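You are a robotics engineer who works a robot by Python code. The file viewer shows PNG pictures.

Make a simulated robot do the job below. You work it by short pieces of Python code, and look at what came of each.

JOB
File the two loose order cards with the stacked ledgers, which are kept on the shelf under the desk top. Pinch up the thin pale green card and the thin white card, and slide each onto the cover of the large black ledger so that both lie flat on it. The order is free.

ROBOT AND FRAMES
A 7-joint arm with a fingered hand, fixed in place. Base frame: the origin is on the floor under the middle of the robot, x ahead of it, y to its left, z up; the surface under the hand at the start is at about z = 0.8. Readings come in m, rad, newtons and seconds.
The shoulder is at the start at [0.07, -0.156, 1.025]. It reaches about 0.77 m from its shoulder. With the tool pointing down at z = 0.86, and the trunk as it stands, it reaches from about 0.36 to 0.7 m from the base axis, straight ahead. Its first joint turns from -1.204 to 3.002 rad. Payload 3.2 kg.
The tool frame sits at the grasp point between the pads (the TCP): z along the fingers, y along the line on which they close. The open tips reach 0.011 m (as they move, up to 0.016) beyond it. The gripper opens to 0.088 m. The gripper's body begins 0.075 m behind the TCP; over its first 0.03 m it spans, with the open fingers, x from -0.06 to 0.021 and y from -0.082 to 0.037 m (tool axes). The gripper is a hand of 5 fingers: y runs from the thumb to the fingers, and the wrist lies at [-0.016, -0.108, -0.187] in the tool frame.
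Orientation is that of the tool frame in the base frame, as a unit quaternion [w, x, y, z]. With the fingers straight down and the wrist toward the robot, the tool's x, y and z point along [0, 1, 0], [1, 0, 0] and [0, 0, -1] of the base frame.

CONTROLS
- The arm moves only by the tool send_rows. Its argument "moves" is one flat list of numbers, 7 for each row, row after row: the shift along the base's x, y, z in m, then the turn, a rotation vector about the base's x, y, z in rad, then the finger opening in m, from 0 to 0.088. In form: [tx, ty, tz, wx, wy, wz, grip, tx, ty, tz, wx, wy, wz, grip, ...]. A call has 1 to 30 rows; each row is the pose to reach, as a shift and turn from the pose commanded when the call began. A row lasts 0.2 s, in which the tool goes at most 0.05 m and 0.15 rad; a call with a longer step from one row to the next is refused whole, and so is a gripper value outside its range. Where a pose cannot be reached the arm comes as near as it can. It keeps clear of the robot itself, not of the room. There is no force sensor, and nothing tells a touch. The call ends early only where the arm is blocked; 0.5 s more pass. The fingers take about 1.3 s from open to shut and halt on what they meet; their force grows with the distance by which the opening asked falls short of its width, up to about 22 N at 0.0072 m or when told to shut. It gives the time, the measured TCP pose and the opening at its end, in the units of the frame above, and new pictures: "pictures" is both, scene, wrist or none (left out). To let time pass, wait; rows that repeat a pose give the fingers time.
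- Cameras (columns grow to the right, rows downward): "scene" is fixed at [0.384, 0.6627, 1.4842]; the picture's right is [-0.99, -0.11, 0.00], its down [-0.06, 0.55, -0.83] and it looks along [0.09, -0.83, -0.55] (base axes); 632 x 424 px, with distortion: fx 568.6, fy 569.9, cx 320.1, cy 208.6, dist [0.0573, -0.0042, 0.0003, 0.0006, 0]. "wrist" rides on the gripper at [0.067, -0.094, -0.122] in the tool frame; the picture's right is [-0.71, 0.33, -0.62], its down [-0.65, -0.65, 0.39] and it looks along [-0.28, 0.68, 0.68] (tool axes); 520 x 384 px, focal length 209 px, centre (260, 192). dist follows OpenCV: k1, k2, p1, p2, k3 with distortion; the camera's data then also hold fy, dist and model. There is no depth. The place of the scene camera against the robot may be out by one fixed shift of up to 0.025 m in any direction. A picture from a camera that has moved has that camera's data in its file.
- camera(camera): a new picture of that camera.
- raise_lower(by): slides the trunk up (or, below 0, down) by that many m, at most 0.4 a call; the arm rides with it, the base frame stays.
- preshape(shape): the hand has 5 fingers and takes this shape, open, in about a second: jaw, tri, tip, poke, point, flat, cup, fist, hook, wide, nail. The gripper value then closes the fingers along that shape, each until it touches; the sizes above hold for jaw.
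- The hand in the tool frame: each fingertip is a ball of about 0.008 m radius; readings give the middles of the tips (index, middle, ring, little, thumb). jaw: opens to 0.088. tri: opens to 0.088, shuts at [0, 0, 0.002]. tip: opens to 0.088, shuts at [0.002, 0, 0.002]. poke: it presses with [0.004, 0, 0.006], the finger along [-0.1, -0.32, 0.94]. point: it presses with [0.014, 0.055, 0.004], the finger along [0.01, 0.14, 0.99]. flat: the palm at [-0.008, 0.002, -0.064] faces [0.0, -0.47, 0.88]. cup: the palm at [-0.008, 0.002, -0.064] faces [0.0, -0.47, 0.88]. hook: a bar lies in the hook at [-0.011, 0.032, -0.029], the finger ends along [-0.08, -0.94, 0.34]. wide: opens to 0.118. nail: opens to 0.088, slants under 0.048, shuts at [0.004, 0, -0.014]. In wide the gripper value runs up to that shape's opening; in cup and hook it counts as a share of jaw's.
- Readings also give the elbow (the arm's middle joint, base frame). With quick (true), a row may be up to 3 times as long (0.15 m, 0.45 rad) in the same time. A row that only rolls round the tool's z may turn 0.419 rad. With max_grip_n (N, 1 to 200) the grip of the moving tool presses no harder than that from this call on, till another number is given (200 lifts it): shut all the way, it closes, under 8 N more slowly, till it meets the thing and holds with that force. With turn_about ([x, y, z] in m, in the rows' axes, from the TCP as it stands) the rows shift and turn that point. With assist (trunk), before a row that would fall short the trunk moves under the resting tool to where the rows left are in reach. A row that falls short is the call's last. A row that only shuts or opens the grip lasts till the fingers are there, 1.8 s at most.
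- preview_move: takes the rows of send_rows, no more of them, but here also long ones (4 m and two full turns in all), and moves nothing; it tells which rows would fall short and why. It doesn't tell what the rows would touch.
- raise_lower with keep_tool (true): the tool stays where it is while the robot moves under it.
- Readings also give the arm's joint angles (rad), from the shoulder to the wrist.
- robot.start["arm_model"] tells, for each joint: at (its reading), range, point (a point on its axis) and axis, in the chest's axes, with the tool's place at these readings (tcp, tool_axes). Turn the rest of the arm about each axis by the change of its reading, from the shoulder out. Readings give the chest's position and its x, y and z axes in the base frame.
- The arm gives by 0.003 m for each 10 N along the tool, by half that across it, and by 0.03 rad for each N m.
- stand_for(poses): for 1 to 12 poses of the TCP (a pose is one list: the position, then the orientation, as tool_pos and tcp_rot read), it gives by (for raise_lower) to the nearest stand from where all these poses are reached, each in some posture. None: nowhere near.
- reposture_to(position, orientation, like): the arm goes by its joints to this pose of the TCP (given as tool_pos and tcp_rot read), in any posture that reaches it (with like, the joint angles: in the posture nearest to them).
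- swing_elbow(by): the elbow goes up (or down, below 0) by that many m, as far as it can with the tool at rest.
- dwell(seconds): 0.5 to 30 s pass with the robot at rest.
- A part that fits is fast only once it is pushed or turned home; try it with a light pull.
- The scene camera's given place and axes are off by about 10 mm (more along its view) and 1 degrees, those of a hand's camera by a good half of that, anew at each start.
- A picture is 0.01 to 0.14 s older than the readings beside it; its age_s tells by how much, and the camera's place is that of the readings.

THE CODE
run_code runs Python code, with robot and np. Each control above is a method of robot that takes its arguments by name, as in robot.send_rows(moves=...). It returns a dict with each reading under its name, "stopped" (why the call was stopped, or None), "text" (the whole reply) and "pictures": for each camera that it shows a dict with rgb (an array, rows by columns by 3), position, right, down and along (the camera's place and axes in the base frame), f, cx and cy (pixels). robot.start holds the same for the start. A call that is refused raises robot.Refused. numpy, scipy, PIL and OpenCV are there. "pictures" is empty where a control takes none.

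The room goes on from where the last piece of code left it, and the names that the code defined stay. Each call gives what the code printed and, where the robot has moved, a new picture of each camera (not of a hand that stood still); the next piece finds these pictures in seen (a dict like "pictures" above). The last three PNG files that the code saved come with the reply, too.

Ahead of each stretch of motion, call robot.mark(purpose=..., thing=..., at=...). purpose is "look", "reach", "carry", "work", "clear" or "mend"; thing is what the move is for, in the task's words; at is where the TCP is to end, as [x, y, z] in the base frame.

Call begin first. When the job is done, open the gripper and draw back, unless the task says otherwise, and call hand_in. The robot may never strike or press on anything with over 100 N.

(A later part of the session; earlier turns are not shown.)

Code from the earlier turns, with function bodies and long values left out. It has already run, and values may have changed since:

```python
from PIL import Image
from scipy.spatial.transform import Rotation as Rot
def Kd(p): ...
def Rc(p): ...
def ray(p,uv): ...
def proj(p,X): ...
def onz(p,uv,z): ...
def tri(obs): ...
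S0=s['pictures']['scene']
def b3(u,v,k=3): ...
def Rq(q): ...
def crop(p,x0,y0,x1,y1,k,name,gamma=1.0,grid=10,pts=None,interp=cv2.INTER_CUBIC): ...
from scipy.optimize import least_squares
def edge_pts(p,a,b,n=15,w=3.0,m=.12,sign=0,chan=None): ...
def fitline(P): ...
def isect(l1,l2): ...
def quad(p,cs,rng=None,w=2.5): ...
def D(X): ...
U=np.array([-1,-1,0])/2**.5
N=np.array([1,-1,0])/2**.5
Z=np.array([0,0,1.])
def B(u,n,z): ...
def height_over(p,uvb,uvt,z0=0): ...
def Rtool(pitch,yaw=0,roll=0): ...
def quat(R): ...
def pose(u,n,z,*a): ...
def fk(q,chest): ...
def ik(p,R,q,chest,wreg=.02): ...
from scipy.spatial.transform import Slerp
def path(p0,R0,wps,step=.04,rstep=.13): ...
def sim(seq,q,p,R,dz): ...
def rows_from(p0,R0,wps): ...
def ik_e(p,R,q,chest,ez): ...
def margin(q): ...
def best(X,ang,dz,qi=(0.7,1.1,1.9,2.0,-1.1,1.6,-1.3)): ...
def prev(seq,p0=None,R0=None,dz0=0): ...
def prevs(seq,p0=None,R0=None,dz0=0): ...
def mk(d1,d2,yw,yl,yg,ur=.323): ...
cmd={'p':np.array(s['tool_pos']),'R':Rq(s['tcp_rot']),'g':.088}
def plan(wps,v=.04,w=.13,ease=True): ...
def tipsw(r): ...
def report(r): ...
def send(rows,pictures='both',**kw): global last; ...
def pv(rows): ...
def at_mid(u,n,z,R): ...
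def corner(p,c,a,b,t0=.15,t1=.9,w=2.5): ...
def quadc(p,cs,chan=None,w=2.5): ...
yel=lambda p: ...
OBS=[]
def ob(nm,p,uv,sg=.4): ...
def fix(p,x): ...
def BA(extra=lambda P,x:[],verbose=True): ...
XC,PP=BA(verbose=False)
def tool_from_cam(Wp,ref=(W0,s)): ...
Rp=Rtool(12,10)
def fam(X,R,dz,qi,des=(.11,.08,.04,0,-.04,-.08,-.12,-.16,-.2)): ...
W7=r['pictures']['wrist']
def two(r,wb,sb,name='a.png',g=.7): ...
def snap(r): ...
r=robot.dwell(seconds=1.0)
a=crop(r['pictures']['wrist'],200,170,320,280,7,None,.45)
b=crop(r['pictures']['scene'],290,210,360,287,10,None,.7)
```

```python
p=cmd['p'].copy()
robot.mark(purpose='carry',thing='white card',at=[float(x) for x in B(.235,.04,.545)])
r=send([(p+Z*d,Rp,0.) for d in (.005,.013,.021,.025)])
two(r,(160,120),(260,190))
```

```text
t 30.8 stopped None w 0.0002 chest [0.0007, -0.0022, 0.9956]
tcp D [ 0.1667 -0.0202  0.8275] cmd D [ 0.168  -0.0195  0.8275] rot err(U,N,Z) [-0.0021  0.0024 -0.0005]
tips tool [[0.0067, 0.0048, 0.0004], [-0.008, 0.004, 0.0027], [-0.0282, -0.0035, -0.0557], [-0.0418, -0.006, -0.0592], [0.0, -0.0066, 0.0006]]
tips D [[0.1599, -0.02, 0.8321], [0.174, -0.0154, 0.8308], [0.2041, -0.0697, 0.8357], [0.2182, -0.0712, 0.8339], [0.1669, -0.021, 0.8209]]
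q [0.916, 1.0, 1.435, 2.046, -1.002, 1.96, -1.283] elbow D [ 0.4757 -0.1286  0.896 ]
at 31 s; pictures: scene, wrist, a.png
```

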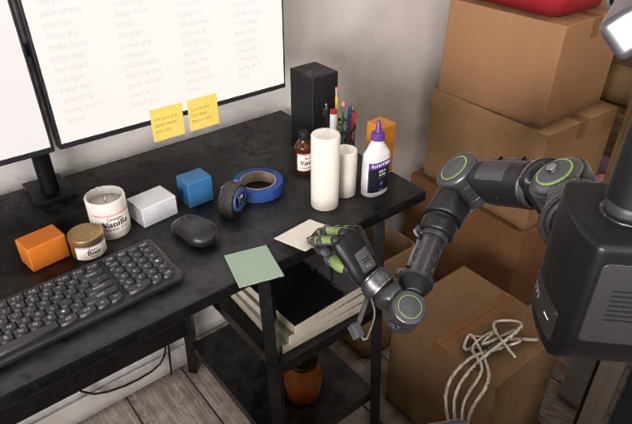

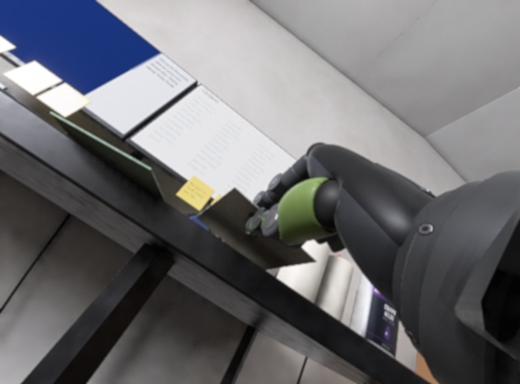

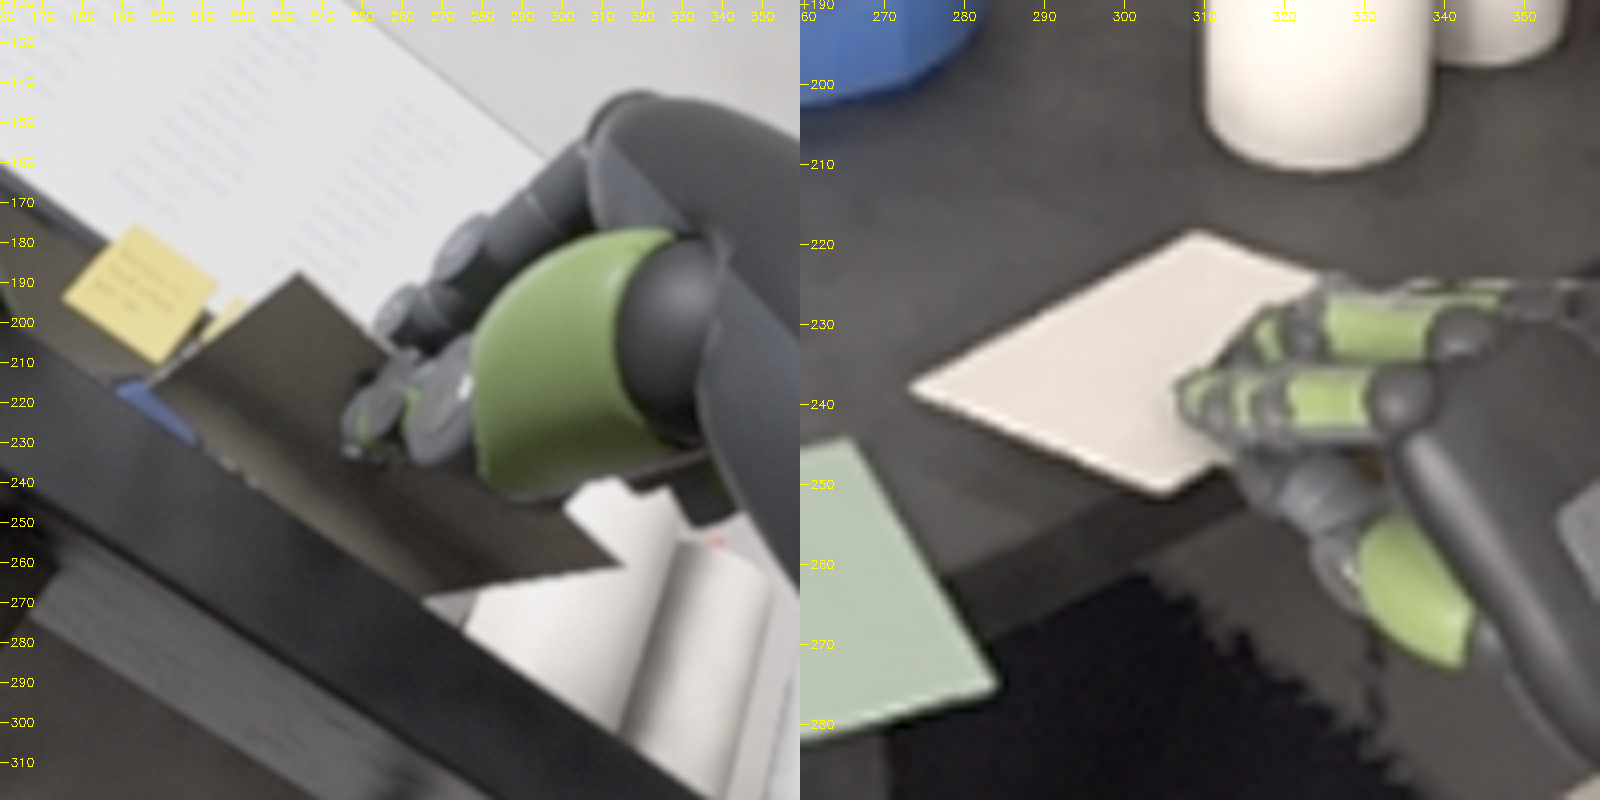

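```python
def cardfit(obs,wx,wz,p0,R0):
    """corners 0 far-left,1 far-right,2 near-right,3 near-left; card axes: x left, y up, z away"""
    C=np.array([[wx/2,0,wz/2],[-wx/2,0,wz/2],[-wx/2,0,-wz/2],[wx/2,0,-wz/2]])
    def f(x):
        R=Rot.from_rotvec(x[3:]).as_matrix()@R0
        return np.r_[np.concatenate([proj(fix(p,XC),x[:3]+R@C[i])[0]-np.array(uv) for p,i,uv in obs]),x[3:]*.3]
    so=least_squares(f,np.r_[p0,0,0,0]);x=so.x;R=Rot.from_rotvec(x[3:]).as_matrix()@R0
    return x[:3],R,x[:3]+C@R.T,so.fun[:-3]
def intool(r,c,R,C):
    Rt=Rq(r['tcp_rot']);t=np.array(r['tool_pos'])
    print('corners D',D(C).round(4).tolist());print('corners tool',((C-t)@Rt).round(4).tolist());print('rot in tool (deg)',np.degrees(Rot.from_matrix(Rt.T@R).as_rotvec()))
    return (c-t)@Rt,Rt.T@R,(C-t)@Rt
S9=r['pictures']['scene'];W9=r['pictures']['wrist']
o=[(S9,0,corner(S9,(272.6,238),(309,218),(304.7,251.3))),(S9,1,corner(S9,(309,218),(272.6,238),(323,223))),(S9,3,corner(S9,(304.7,251.3),(272.6,238),(312,247.5))),(W9,3,corner(W9,(234,187),(198,215),(255,205))),(W9,2,corner(W9,(316.5,261),(301,247),(268,269)))]
c,R,C,res=cardfit(o,.101,.086,B(.174,.01,.82),Rp);print(res.round(1))
cT,RT,CT=intool(r,c,R,C)
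ob('lFL',W7,corner(W7,(129,335.7),(175,270),(190,380)),.7);ob('bFL',W7,(81.8,351.3),1);ob('lBL',W7,(190,245),1);ob('lBL',W7,(190,245),1)
OBS.pop();OBS.pop()
XC,PP=BA(verbose=False);print(XC[:13]);print({k:D(PP[k]).round(4).tolist() for k in('lFL','lFR','bFL','bFR')})
print('back left',D(onz(fix(W7,XC),(190,245),PP['lFL'][2])),'right edge',D(onz(fix(W7,XC),(244,300),PP['lFL'][2])),D(onz(fix(W7,XC),(242,380),PP['lFL'][2])))
```

```text
[ 0.4  0.2 -0.2 -0.3  0.1 -0.3 -0.2 -0.1  0.1  0.2]
corners D [[0.1186, 0.0465, 0.8173], [0.2184, 0.0615, 0.8136], [0.2316, -0.0223, 0.8276], [0.1318, -0.0374, 0.8312]]
corners tool [[0.0358, 0.0054, 0.0745], [-0.0651, 0.0016, 0.0728], [-0.0635, -0.0025, -0.0131], [0.0374, 0.0013, -0.0114]]
rot in tool (deg) [-2.7626 -1.0122  2.1234]
[-0.0009 -0.0047  0.006  -0.0038  0.0083 -0.0039  0.003   0.0036 -0.0166 -0.0083  0.0015  0.005   0.8041]
{'lFL': [0.1733, 0.0582, 0.5383], 'lFR': [0.3896, 0.0634, 0.5383], 'bFL': [0.139, 0.0627, 0.4647], 'bFR': [0.3983, 0.0524, 0.4648]}
back left [0.1637 0.3573 0.5383] right edge [0.3781 0.3228 0.5383] [0.3929 0.1181 0.5383]
at 31 s; pictures: none, as the robot has not moved
```

```python
Rb=Rtool(14,4); pb=B(.205,-.100,.828)
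rows=plan([(B(.175,-.055,.830),Rtool(12,8),0.),(pb,Rb,0.)],v=.025,w=.08)
print('corners at end',D(pb+CT@Rb.T).round(3).tolist())
ext=[(B(*X)-Z*dz,Rtool(*a),0.) for X,dz,a in [((.215,-.05,.585),-.22,(13,3)),((.22,0,.56),-.22,(12,2.5)),((.22,.043,.54),-.22,(10,2.5)),((.23,.02,.53),-.22,(52,1)),((.23,.075,.52),-.22,(52,1))]]
if pv(rows+ext):
    r=send(rows)
    two(r,(160,120),(280,200))
```

```text
corners at end [[0.164, -0.029, 0.815], [0.265, -0.025, 0.812], [0.269, -0.109, 0.829], [0.168, -0.113, 0.832]]
10 rows: every row is in reach

t 32.3 stopped None w 0.0003 chest [0.0002, -0.0021, 0.9951]
tcp D [ 0.2047 -0.1022  0.8292] cmd D [ 0.205 -0.1    0.828] rot err(U,N,Z) [ 0.0024  0.0026 -0.0021]
tips tool [[0.0067, 0.0048, 0.0004], [-0.0096, 0.0042, 0.0018], [-0.029, -0.0026, -0.0558], [-0.0415, -0.0047, -0.06], [0.0, -0.0066, 0.0006]]
tips D [[0.1979, -0.1011, 0.8338], [0.2141, -0.0988, 0.8328], [0.2374, -0.1549, 0.84], [0.2502, -0.1586, 0.8389], [0.2048, -0.1032, 0.8226]]
q [0.311, 0.895, 1.876, 2.225, -1.41, 2.005, -1.618] elbow D [ 0.5028 -0.1822  0.8323]
at 32 s; pictures: scene, wrist, a.png
```

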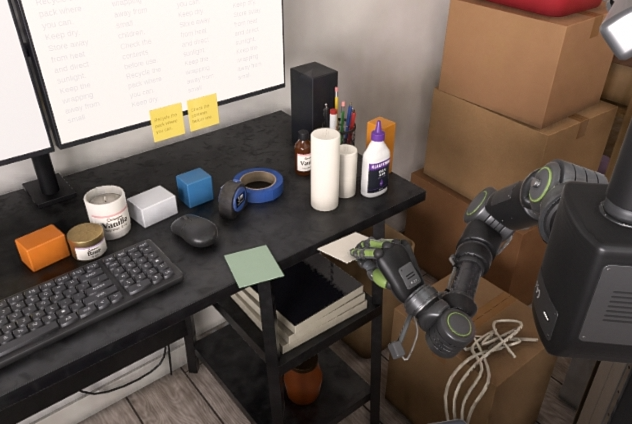

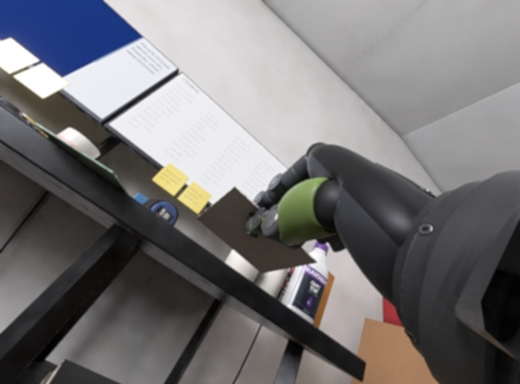

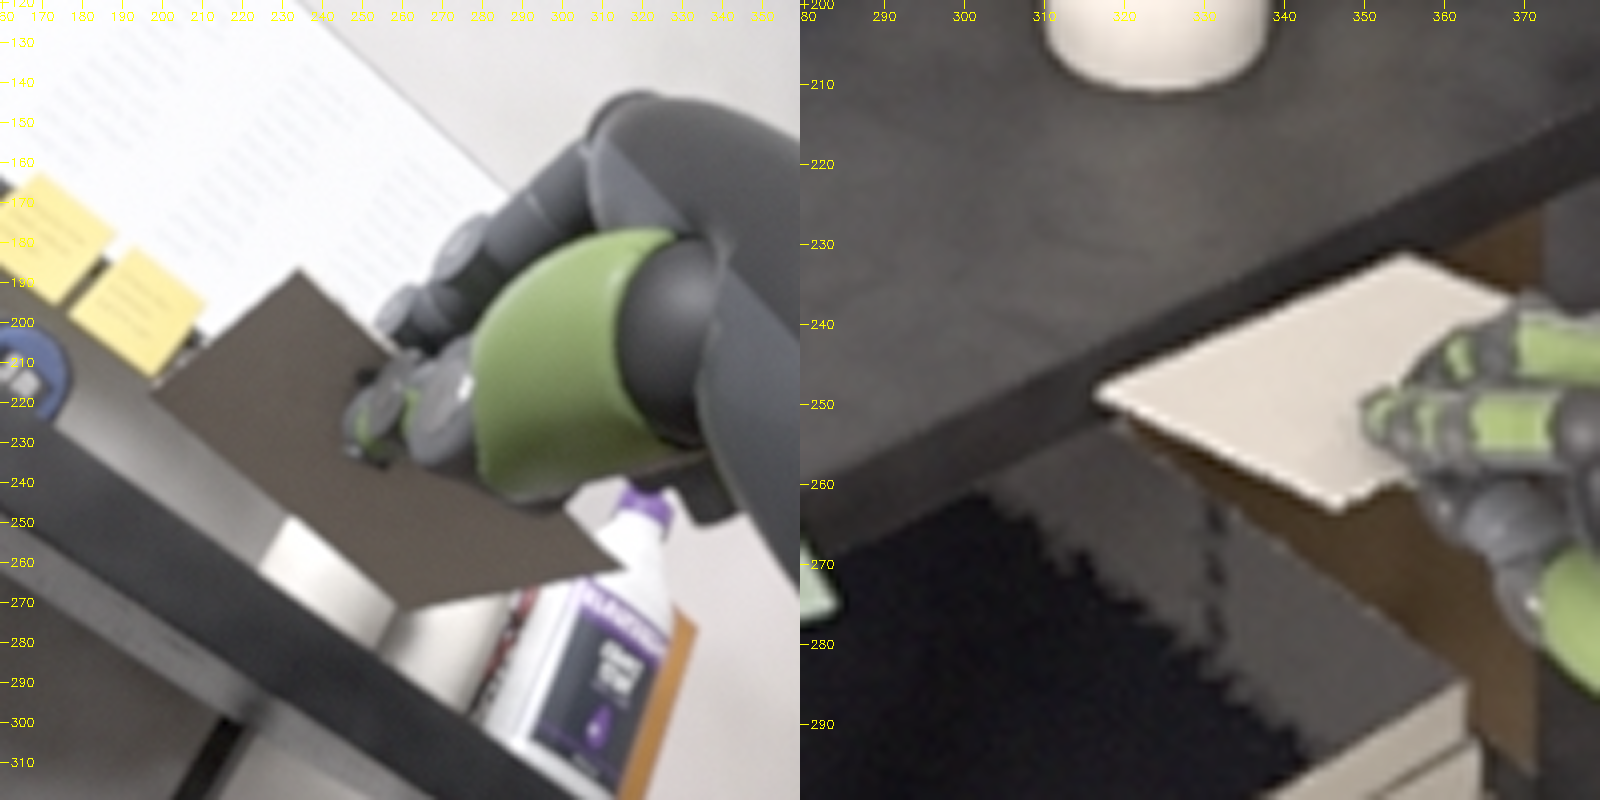

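```python
rprev=r
r=robot.raise_lower(by=-.22);last=r;cmd['p']=cmd['p']-Z*.22;report(r);snap(r)
W10=r['pictures']['wrist'];S10=r['pictures']['scene'];r10=r
crop(W10,0,60,420,384,3,'a.png',.6,grid=20,pts=proj(fix(W10,XC),[PP[k] for k in('lFL','lFR','bFL','bFR')]))
crop(S10,250,250,450,424,6,'b.png',.6)
```

```text
t 35.5 stopped None w 0.0001 chest [0.0005, 0.0001, 0.7796]
tcp D [ 0.2036 -0.1025  0.6079] cmd D [ 0.205 -0.1    0.608] rot err(U,N,Z) [ 0.0024  0.0026 -0.0021]
tips tool [[0.0067, 0.0048, 0.0004], [-0.0089, 0.0036, 0.0014], [-0.029, -0.0026, -0.0558], [-0.0415, -0.0047, -0.06], [-0.0018, -0.0074, 0.0007]]
tips D [[0.1968, -0.1014, 0.6125], [0.2123, -0.0996, 0.611], [0.2362, -0.1552, 0.6187], [0.249, -0.1589, 0.6176], [0.2054, -0.1034, 0.6005]]
q [0.311, 0.894, 1.871, 2.217, -1.414, 2.009, -1.607] elbow D [ 0.506  -0.1844  0.6109]
at 36 s; pictures: scene, wrist, a.png, b.png
```

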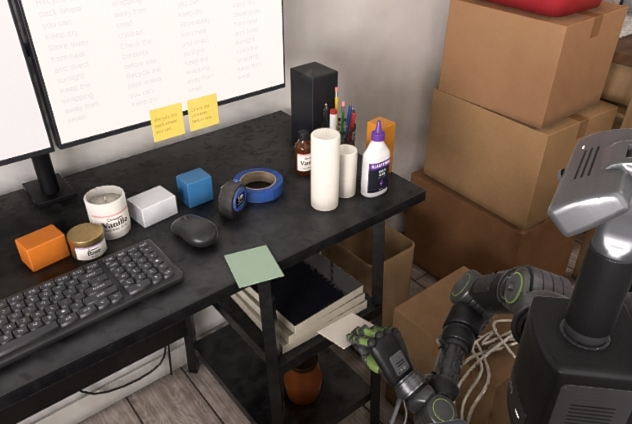

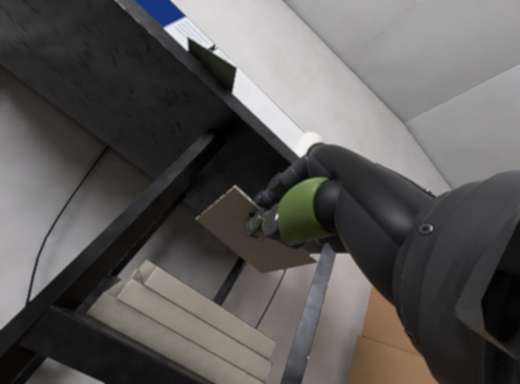

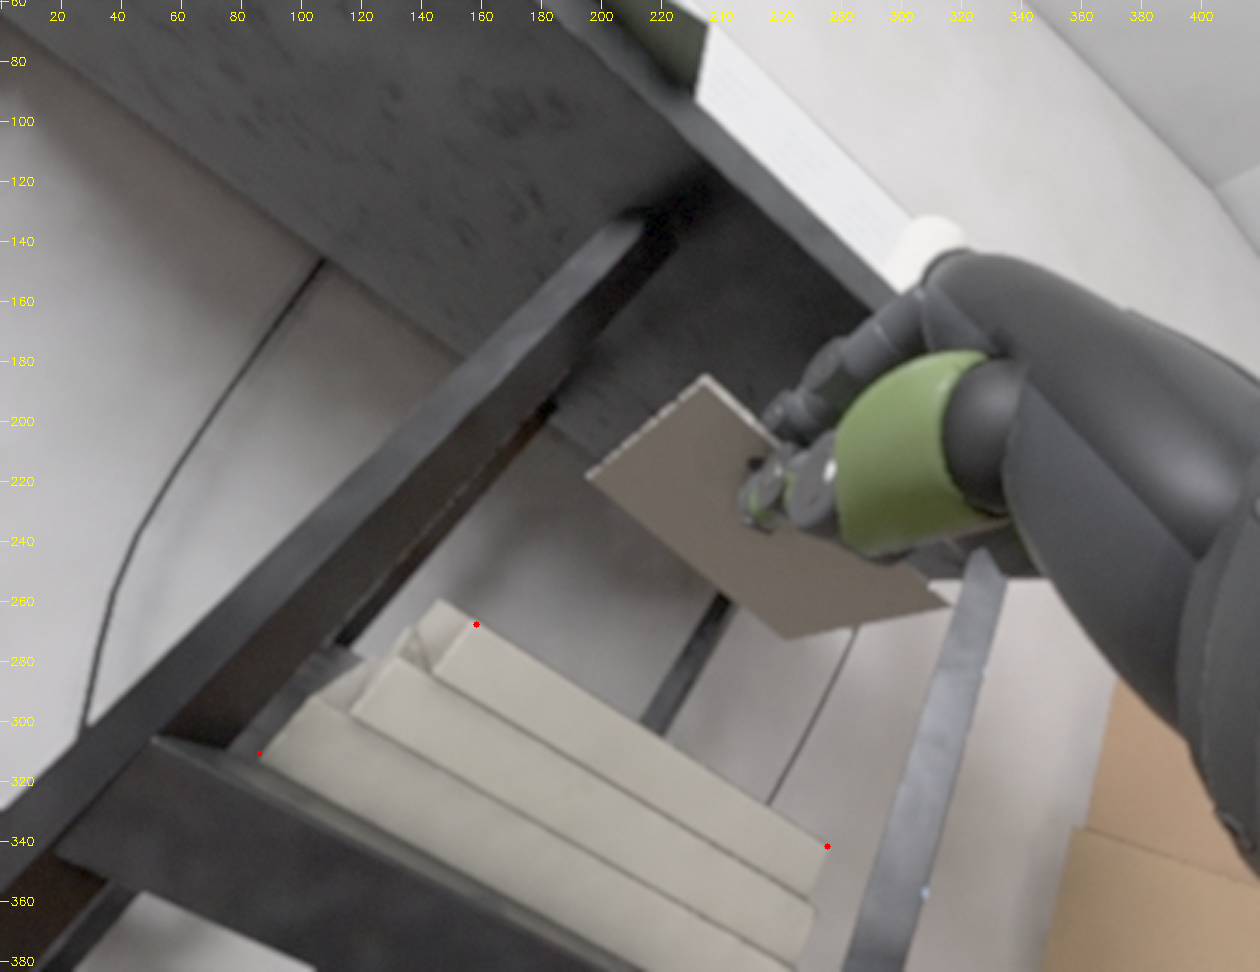

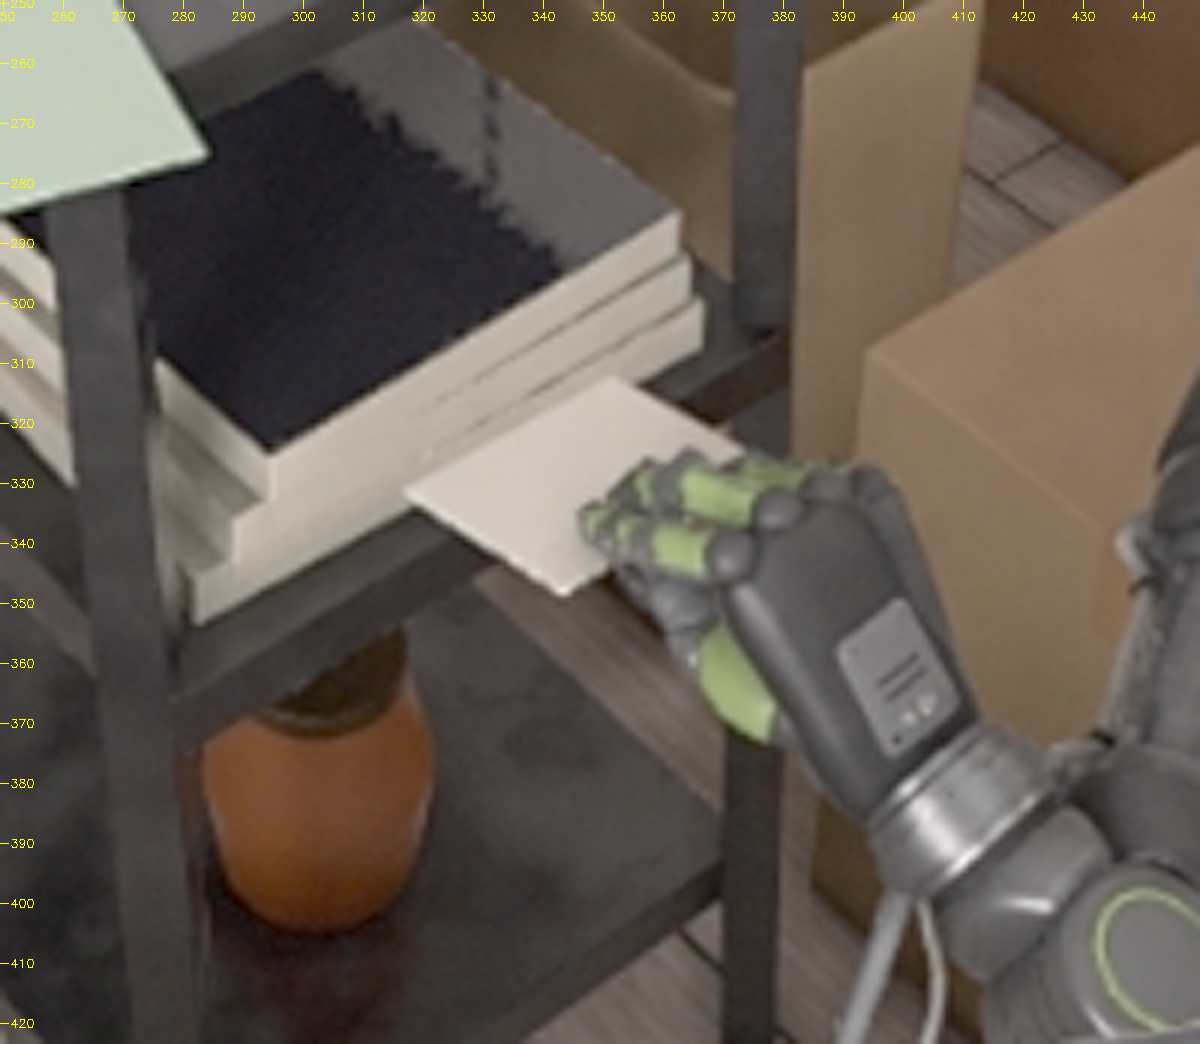

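```python
ob('lFL',W10,(157.5,267),1.);ob('lFR',W10,corner(W10,(275.5,342),(200,294),(270,358),w=2),.8)
XC,PP=BA(verbose=False);print({k:D(PP[k]).round(4).tolist() for k in('lFL','lFR','bFL','bFR')})
o=[(S10,0,corner(S10,(316.3,331.5),(351.5,312),(343,349))),(S10,1,corner(S10,(351.5,312),(316.3,331.5),(372,323.5))),(S10,3,(343.2,349)),(W10,3,(234.7,185.3)),(W10,2,(316.8,261.3)),(W10,1,(261.7,272.6)),(W10,0,(195,218.3))]
c,R,C,res=cardfit(o,.101,.086,B(.216,-.07,.6),Rb);print(res.round(1))
cT,RT,CT=intool(r,c,R,C)
Rl=Rtool(10,2.4,-2); pl=B(.2185,.046,.5405)
rows=plan([(B(.2185,-.015,.562),Rtool(11,2.4,-2),0.),(B(.2185,.022,.551),Rl,0.)],v=.028,w=.08)
rows=rows[:-1]+[(B(.2185,.024,.550),Rl,0.),(B(.2185,.034,.546),Rl,0.),(B(.2185,.042,.5425),Rl,0.),(pl,Rl,0.)]
for p,R,g in rows: print(D(p),D(p+CT[:2]@R.T).round(4).tolist())
pv(rows)
```

```text
{'lFL': [0.1732, 0.0582, 0.5379], 'lFR': [0.3905, 0.0634, 0.5376], 'bFL': [0.139, 0.0626, 0.4645], 'bFR': [0.3985, 0.0521, 0.4646]}
[ 0.3 -0.2 -0.1 -0.2  0.1 -0.4 -0.4  0.   0.7  0.  -0.6  0.  -0.  -0.1]
corners D [[0.1652, -0.0322, 0.5962], [0.266, -0.0307, 0.5907], [0.2682, -0.1148, 0.6088], [0.1674, -0.1163, 0.6143]]
corners tool [[0.0336, 0.006, 0.0734], [-0.0672, -0.0004, 0.0695], [-0.0637, -0.003, -0.0164], [0.0371, 0.0034, -0.0125]]
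rot in tool (deg) [-1.7746 -2.2792  3.5963]
[ 0.2073 -0.0858  0.6003] [[0.169, -0.0154, 0.5888], [0.2699, -0.014, 0.584]]
[ 0.211  -0.062   0.5875] [[0.1733, 0.0087, 0.5767], [0.2742, 0.0096, 0.5728]]
[ 0.2148 -0.0383  0.5746] [[0.1775, 0.0328, 0.5646], [0.2785, 0.0332, 0.5616]]
[ 0.2185 -0.0146  0.5619] [[0.1817, 0.0569, 0.5526], [0.2827, 0.0567, 0.5505]]
[0.2185 0.0116 0.5541] [[0.1817, 0.0831, 0.5457], [0.2827, 0.083, 0.5436]]
[0.2185 0.024  0.55  ] [[0.1817, 0.0956, 0.542], [0.2827, 0.0955, 0.5398]]
[0.2185 0.034  0.546 ] [[0.1817, 0.1056, 0.538], [0.2827, 0.1055, 0.5358]]
[0.2185 0.042  0.5425] [[0.1817, 0.1136, 0.5345], [0.2827, 0.1135, 0.5323]]
[0.2185 0.046  0.5405] [[0.1817, 0.1176, 0.5325], [0.2827, 0.1175, 0.5303]]
9 rows: every row is in reach
at 36 s; pictures: scene, wrist
```

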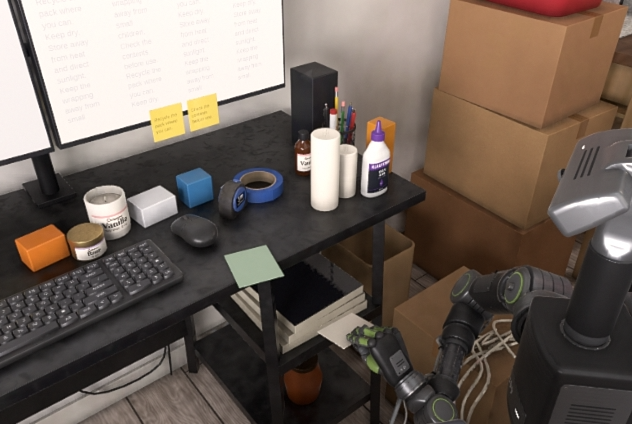

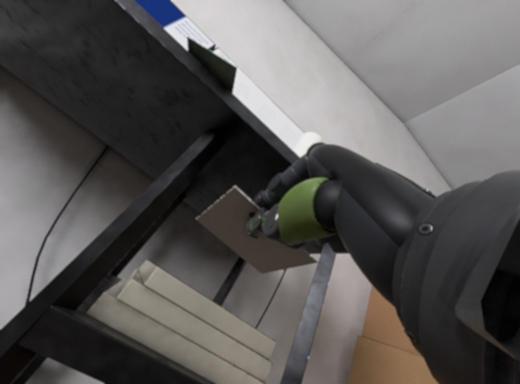

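```python
Rl=Rtool(10,3.2,-3); pl=B(.2195,.0465,.5400)
rows=plan([(B(.2195,-.015,.562),Rtool(11,3.2,-3),0.),(B(.2195,.022,.551),Rl,0.)],v=.028,w=.08)
rows=rows[:-1]+[(B(.2195,.025,.550),Rl,0.),(B(.2195,.035,.546),Rl,0.),(B(.2195,.043,.542),Rl,0.),(pl,Rl,0.)]
robot.mark(purpose='carry',thing='white card',at=[float(x) for x in pl])
r=send(rows)
two(r,(150,140),(275,265))
```

```text
t 37.8 stopped None w 0.0003 chest [0.0004, -0.0007, 0.7746]
tcp D [0.2182 0.0437 0.5397] cmd D [0.2195 0.0465 0.54  ] rot err(U,N,Z) [ 0.0048  0.0026 -0.0018]
tips tool [[0.0069, 0.0039, -0.0002], [-0.0097, 0.0037, 0.0021], [-0.029, -0.0026, -0.0558], [-0.0415, -0.0047, -0.06], [-0.0018, -0.0074, 0.0007]]
tips D [[0.2111, 0.0437, 0.5432], [0.2276, 0.047, 0.5435], [0.2503, -0.0098, 0.548], [0.2631, -0.0135, 0.5472], [0.2204, 0.0433, 0.5324]]
q [0.29, 0.946, 2.072, 1.726, -1.26, 1.707, -1.171] elbow D [ 0.5109 -0.1764  0.6213]
at 38 s; pictures: scene, wrist, a.png
```

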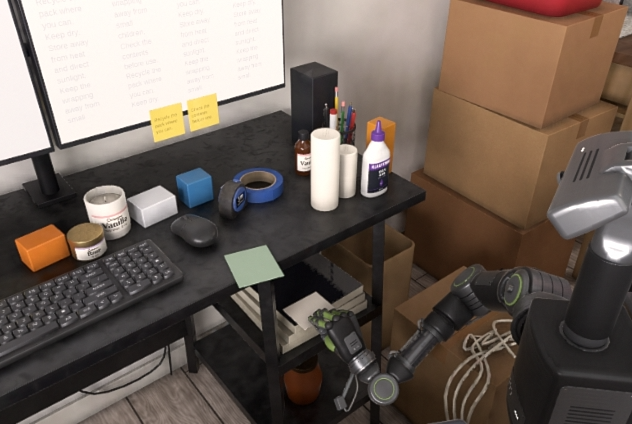

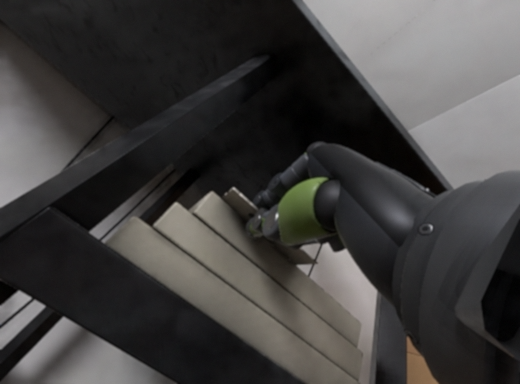

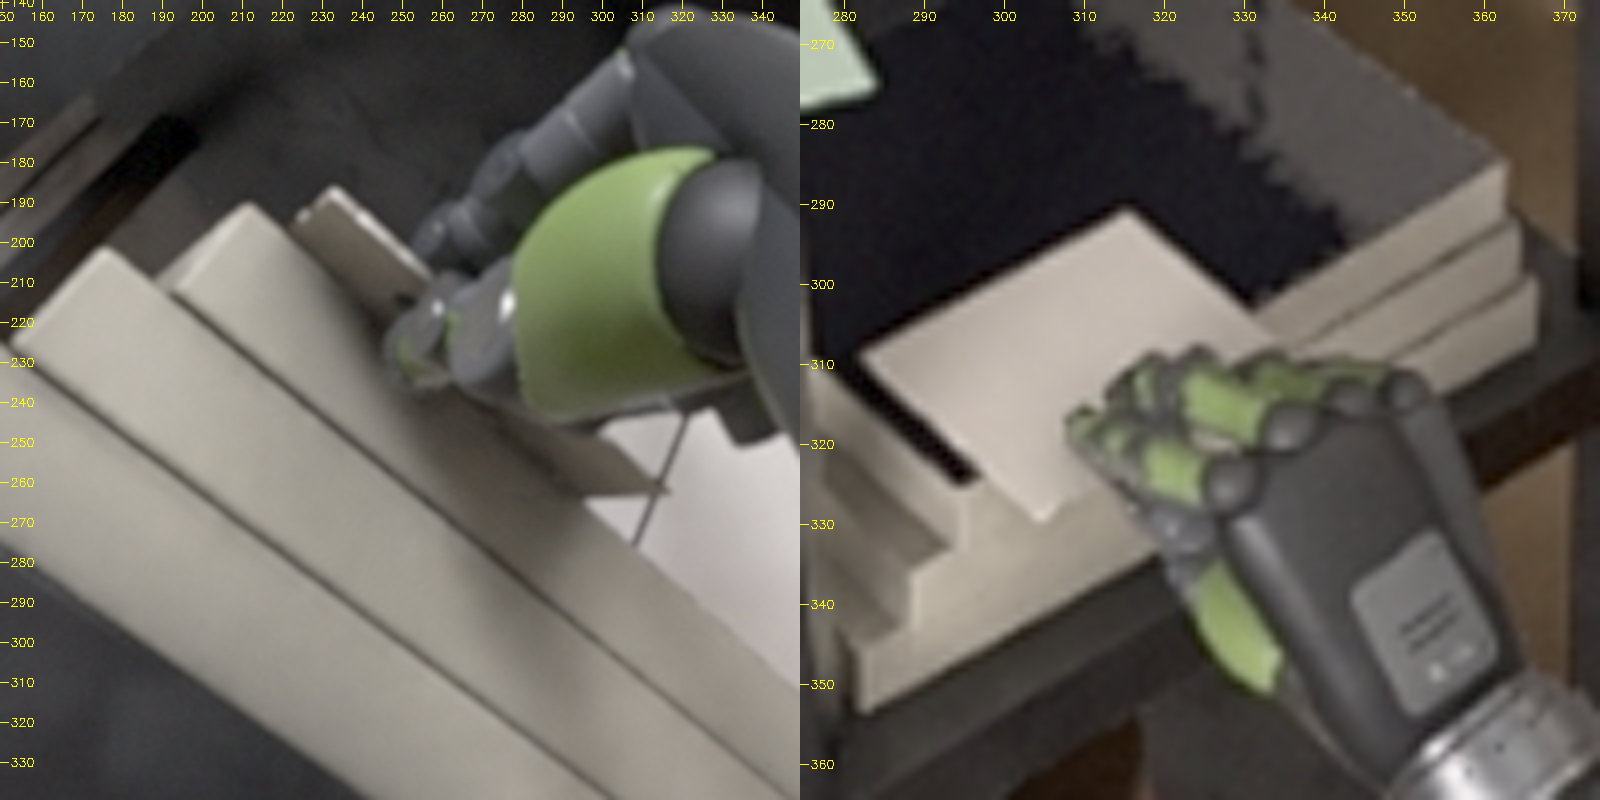

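```python
S11=r['pictures']['scene'];W11=r['pictures']['wrist']
o=[(S11,0,corner(S11,(281.7,309),(315.3,290.3),(296,322))),(S11,1,corner(S11,(315.3,290.3),(281.7,309),(330,302))),(S11,3,(304.7,330)),(W11,3,(233.3,187)),(W11,2,(316.8,262))]
c,R,C,res=cardfit(o,.101,.086,B(.23,.075,.54),Rl);print(res.round(1),D(c))
_=intool(r,c,R,C)
print('ledger FL',D(tri([(fix(S0,XC),(294.6,325.2)),(fix(W11,XC),(211.5,189.7))])[0]),'FR',D(tri([(fix(S0,XC),(362.6,284.5)),(fix(W11,XC),(361,322))])[0]))
```

```text
[ 0.   0.3 -0.8 -0.3 -0.3 -0.4 -0.2 -0.1  0.5  0.3] [0.2306 0.0738 0.5407]
corners D [[0.1795, 0.116, 0.5396], [0.2805, 0.1176, 0.54], [0.2818, 0.0316, 0.5418], [0.1808, 0.03, 0.5414]]
corners tool [[0.0341, 0.0142, 0.0733], [-0.0667, 0.0089, 0.0693], [-0.0627, -0.0037, -0.0157], [0.0381, 0.0016, -0.0117]]
rot in tool (deg) [-8.4982 -2.4739  2.8456]
ledger FL [0.1713 0.0554 0.5404] FR [0.3887 0.0619 0.5396]
at 38 s; pictures: none, as the robot has not moved
```

```python
robot.mark(purpose='clear',thing='white card',at=[float(x) for x in cmd['p']])
r=send([(cmd['p'],Rl,.088)])
two(r,(150,140),(275,265))
```

```text
t 39.6 stopped None w 0.0881 chest [0.0006, -0.0009, 0.7745]
tcp D [0.2184 0.0438 0.5405] cmd D [0.2195 0.0465 0.54  ] rot err(U,N,Z) [0.0028 0.0019 0.0001]
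tips tool [[0.0103, 0.0491, -0.0006], [-0.0094, 0.0511, 0.0035], [-0.0301, -0.004, -0.0477], [-0.0418, -0.0065, -0.0527], [-0.0006, -0.0513, 0.003]]
tips D [[0.2052, 0.0507, 0.5884], [0.2245, 0.0564, 0.5907], [0.2513, -0.0019, 0.5462], [0.2634, -0.0065, 0.5452], [0.2219, 0.0382, 0.4895]]
q [0.29, 0.946, 2.073, 1.726, -1.258, 1.707, -1.169] elbow D [ 0.5109 -0.1764  0.6213]
at 40 s; pictures: scene, wrist, a.png
```

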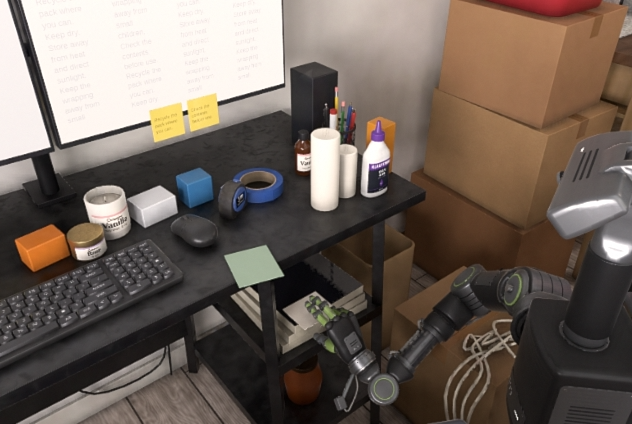

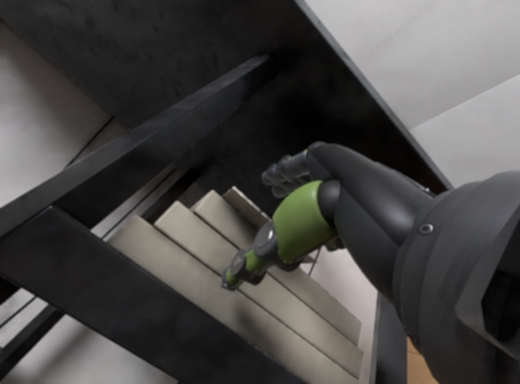

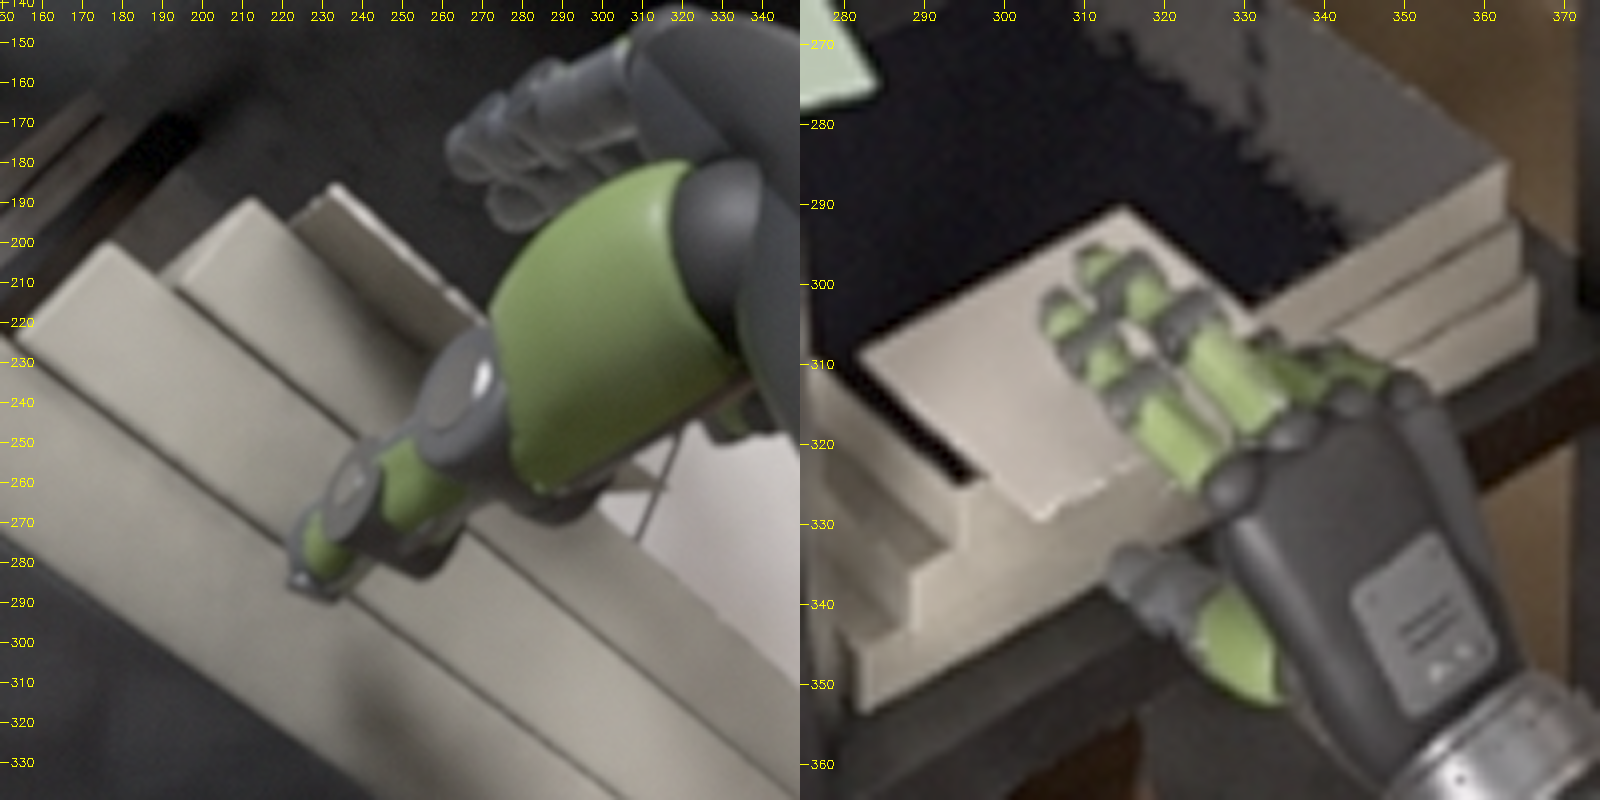

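```python
def Rpush(p,yaw,roll=-9):
    Ry=Rot.from_rotvec(Z*np.radians(yaw)).as_matrix()
    return Ry@Rot.from_rotvec(N*np.radians(roll)).as_matrix()@Rtool(p,0)
Rs=Rpush(68,3); IM2=np.array([0.0005,0.0503,0.0012])
ps=B(.2305,.080,.5450)-Rs@IM2
print(D(ps),D(ps+np.array(r['fingertips'])@Rs.T).round(4).tolist())
Rmid=Slerp([0,1],Rot.from_matrix([Rl,Rs]))(.5).as_matrix()
rows=plan([(B(.226,.038,.546),Rmid,.088),(ps+Z*.011,Rs,.088)],w=.14)
ext=[(ps,Rs,.088),(ps+N*.05,Rs,.088),(ps+N*.05+Z*.015,Rs,.088)]
for p,R,g in rows[::2]: print(D(p+np.array(r['fingertips'])[[1,2,4]]@R.T).round(3).tolist())
if pv(rows+ext):
    robot.mark(purpose='reach',thing='white card',at=[float(x) for x in ps])
    r=send(rows)
    two(r,(150,120),(275,265))
```

```text
[0.2362 0.0331 0.5276] [[0.2207, 0.0777, 0.5447], [0.2405, 0.0821, 0.5447], [0.2604, 0.0128, 0.5745], [0.2716, 0.0092, 0.58], [0.2427, -0.013, 0.5059]]
[[0.226, 0.062, 0.59], [0.253, -0.0, 0.551], [0.225, 0.036, 0.491]]
[[0.228, 0.069, 0.588], [0.254, -0.001, 0.566], [0.229, 0.019, 0.498]]
[[0.231, 0.075, 0.581], [0.256, 0.001, 0.578], [0.234, 0.005, 0.506]]
[[0.236, 0.08, 0.567], [0.258, 0.007, 0.583], [0.239, -0.007, 0.512]]
[[0.24, 0.082, 0.556], [0.26, 0.013, 0.585], [0.243, -0.013, 0.517]]
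12 rows: every row is in reach

t 42.6 stopped None w 0.0881 chest [0.0007, -0.001, 0.7751]
tcp D [0.237  0.0297 0.5382] cmd D [0.2362 0.0331 0.5386] rot err(U,N,Z) [-0.002  -0.0052 -0.0026]
tips tool [[0.01, 0.0505, -0.0013], [-0.0094, 0.0511, 0.0035], [-0.0301, -0.004, -0.0477], [-0.0418, -0.0065, -0.0527], [-0.0006, -0.0513, 0.003]]
tips D [[0.2216, 0.0754, 0.5563], [0.2413, 0.0787, 0.5553], [0.2609, 0.0094, 0.5853], [0.272, 0.0058, 0.5908], [0.2435, -0.0165, 0.5167]]
q [0.674, 1.306, 2.14, 2.225, 0.194, 1.628, -1.592] elbow D [ 0.5397 -0.1396  0.7178]
at 43 s; pictures: scene, wrist, a.png
```

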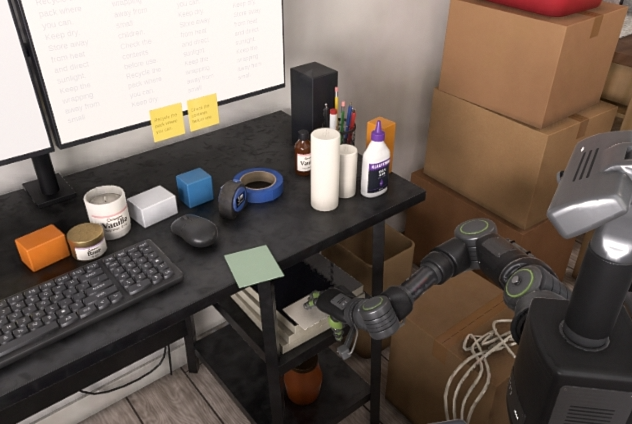

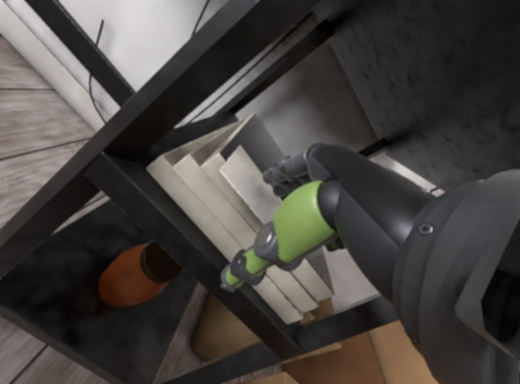

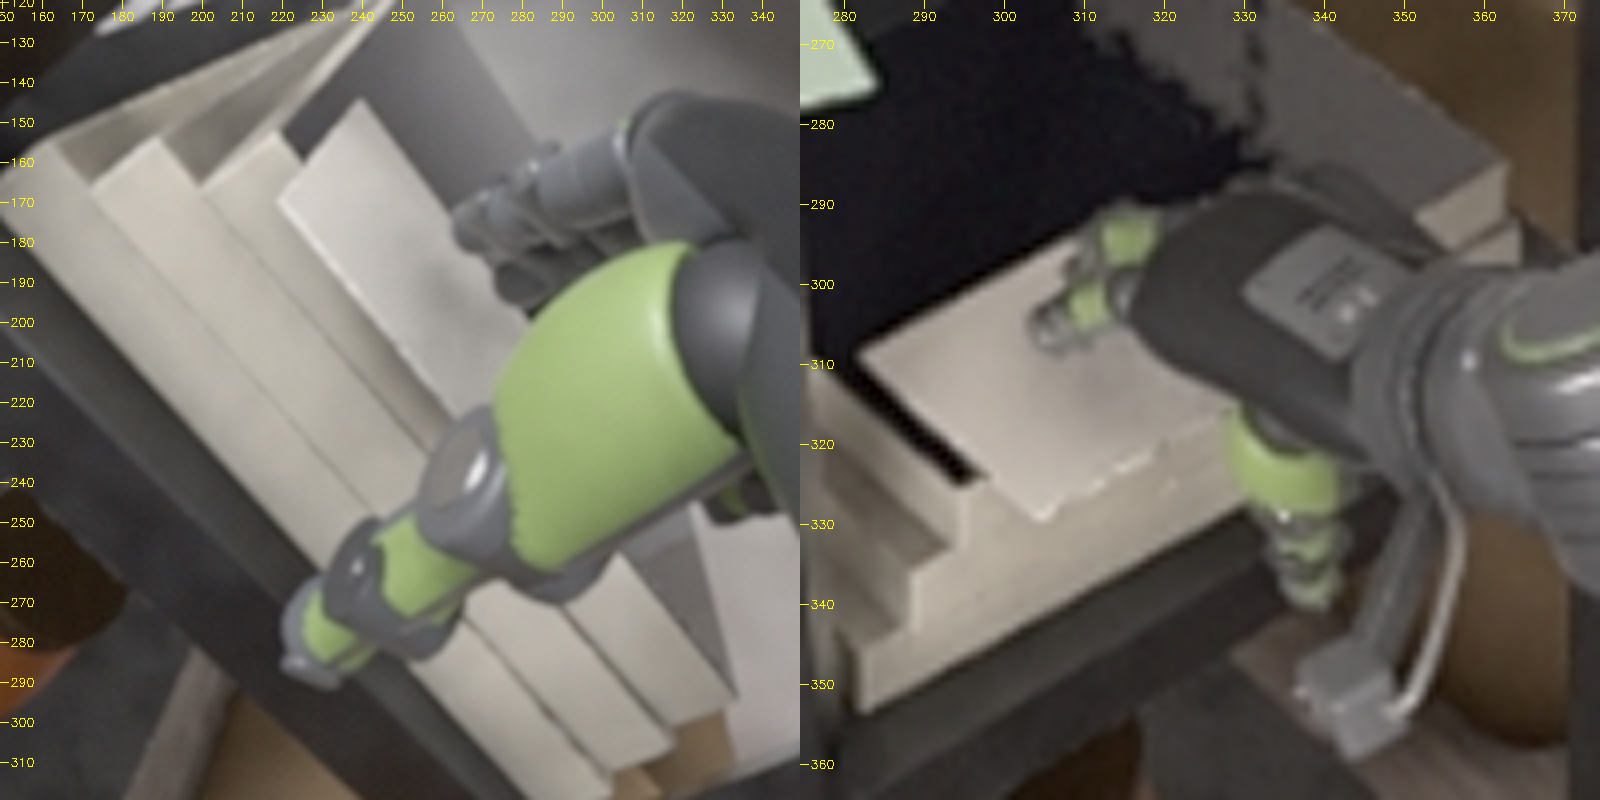

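```python
S12=r['pictures']['scene'];W12=r['pictures']['wrist']
X0=tri([(fix(S12,XC),corner(S12,(281.7,309),(308,294.5),(296,322))),(fix(W12,XC),corner(W12,(239.3,143.7),(226,160),(262,172)))])[0]
X3=tri([(fix(S12,XC),(304.7,329.8)),(fix(W12,XC),corner(W12,(218.7,169.7),(239.3,143.7),(255,215)))])[0]
print(D(X0),D(X3))
zt=(X0[2]+X3[2])/2
ps=B(.230,.082,zt+.0045)-Rs@IM2; dv=N-U*.015
print(D(ps))
robot.mark(purpose='work',thing='white card',at=[float(x) for x in ps+dv*.052])
rows=[(ps+Z*.004,Rs,.088),(ps,Rs,.088)]+[(ps+dv*d,Rs,.088) for d in (.003,.011,.021,.032,.042,.049,.052)]
if abs(zt-.5405)<.003: 
    r=send(rows); two(r,(150,120),(260,255))
```

```text
[0.179  0.1159 0.5416] [0.1803 0.0285 0.5417]
[0.2357 0.0351 0.5287]
t 44.8 stopped None w 0.0881 chest [0.0007, -0.001, 0.7751]
tcp D [0.2346 0.0854 0.5287] cmd D [0.2349 0.0871 0.5287] rot err(U,N,Z) [-0.0007 -0.0016 -0.0017]
tips tool [[0.01, 0.0505, -0.0013], [-0.009, 0.0512, 0.0029], [-0.0301, -0.004, -0.0477], [-0.0418, -0.0065, -0.0527], [-0.0006, -0.0513, 0.003]]
tips D [[0.2192, 0.131, 0.547], [0.2384, 0.1342, 0.5464], [0.2587, 0.0651, 0.5757], [0.2698, 0.0614, 0.5812], [0.241, 0.0392, 0.5071]]
q [0.724, 1.274, 2.124, 2.023, 0.208, 1.468, -1.655] elbow D [ 0.5333 -0.1377  0.7124]
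at 45 s; pictures: scene, wrist, a.png
```

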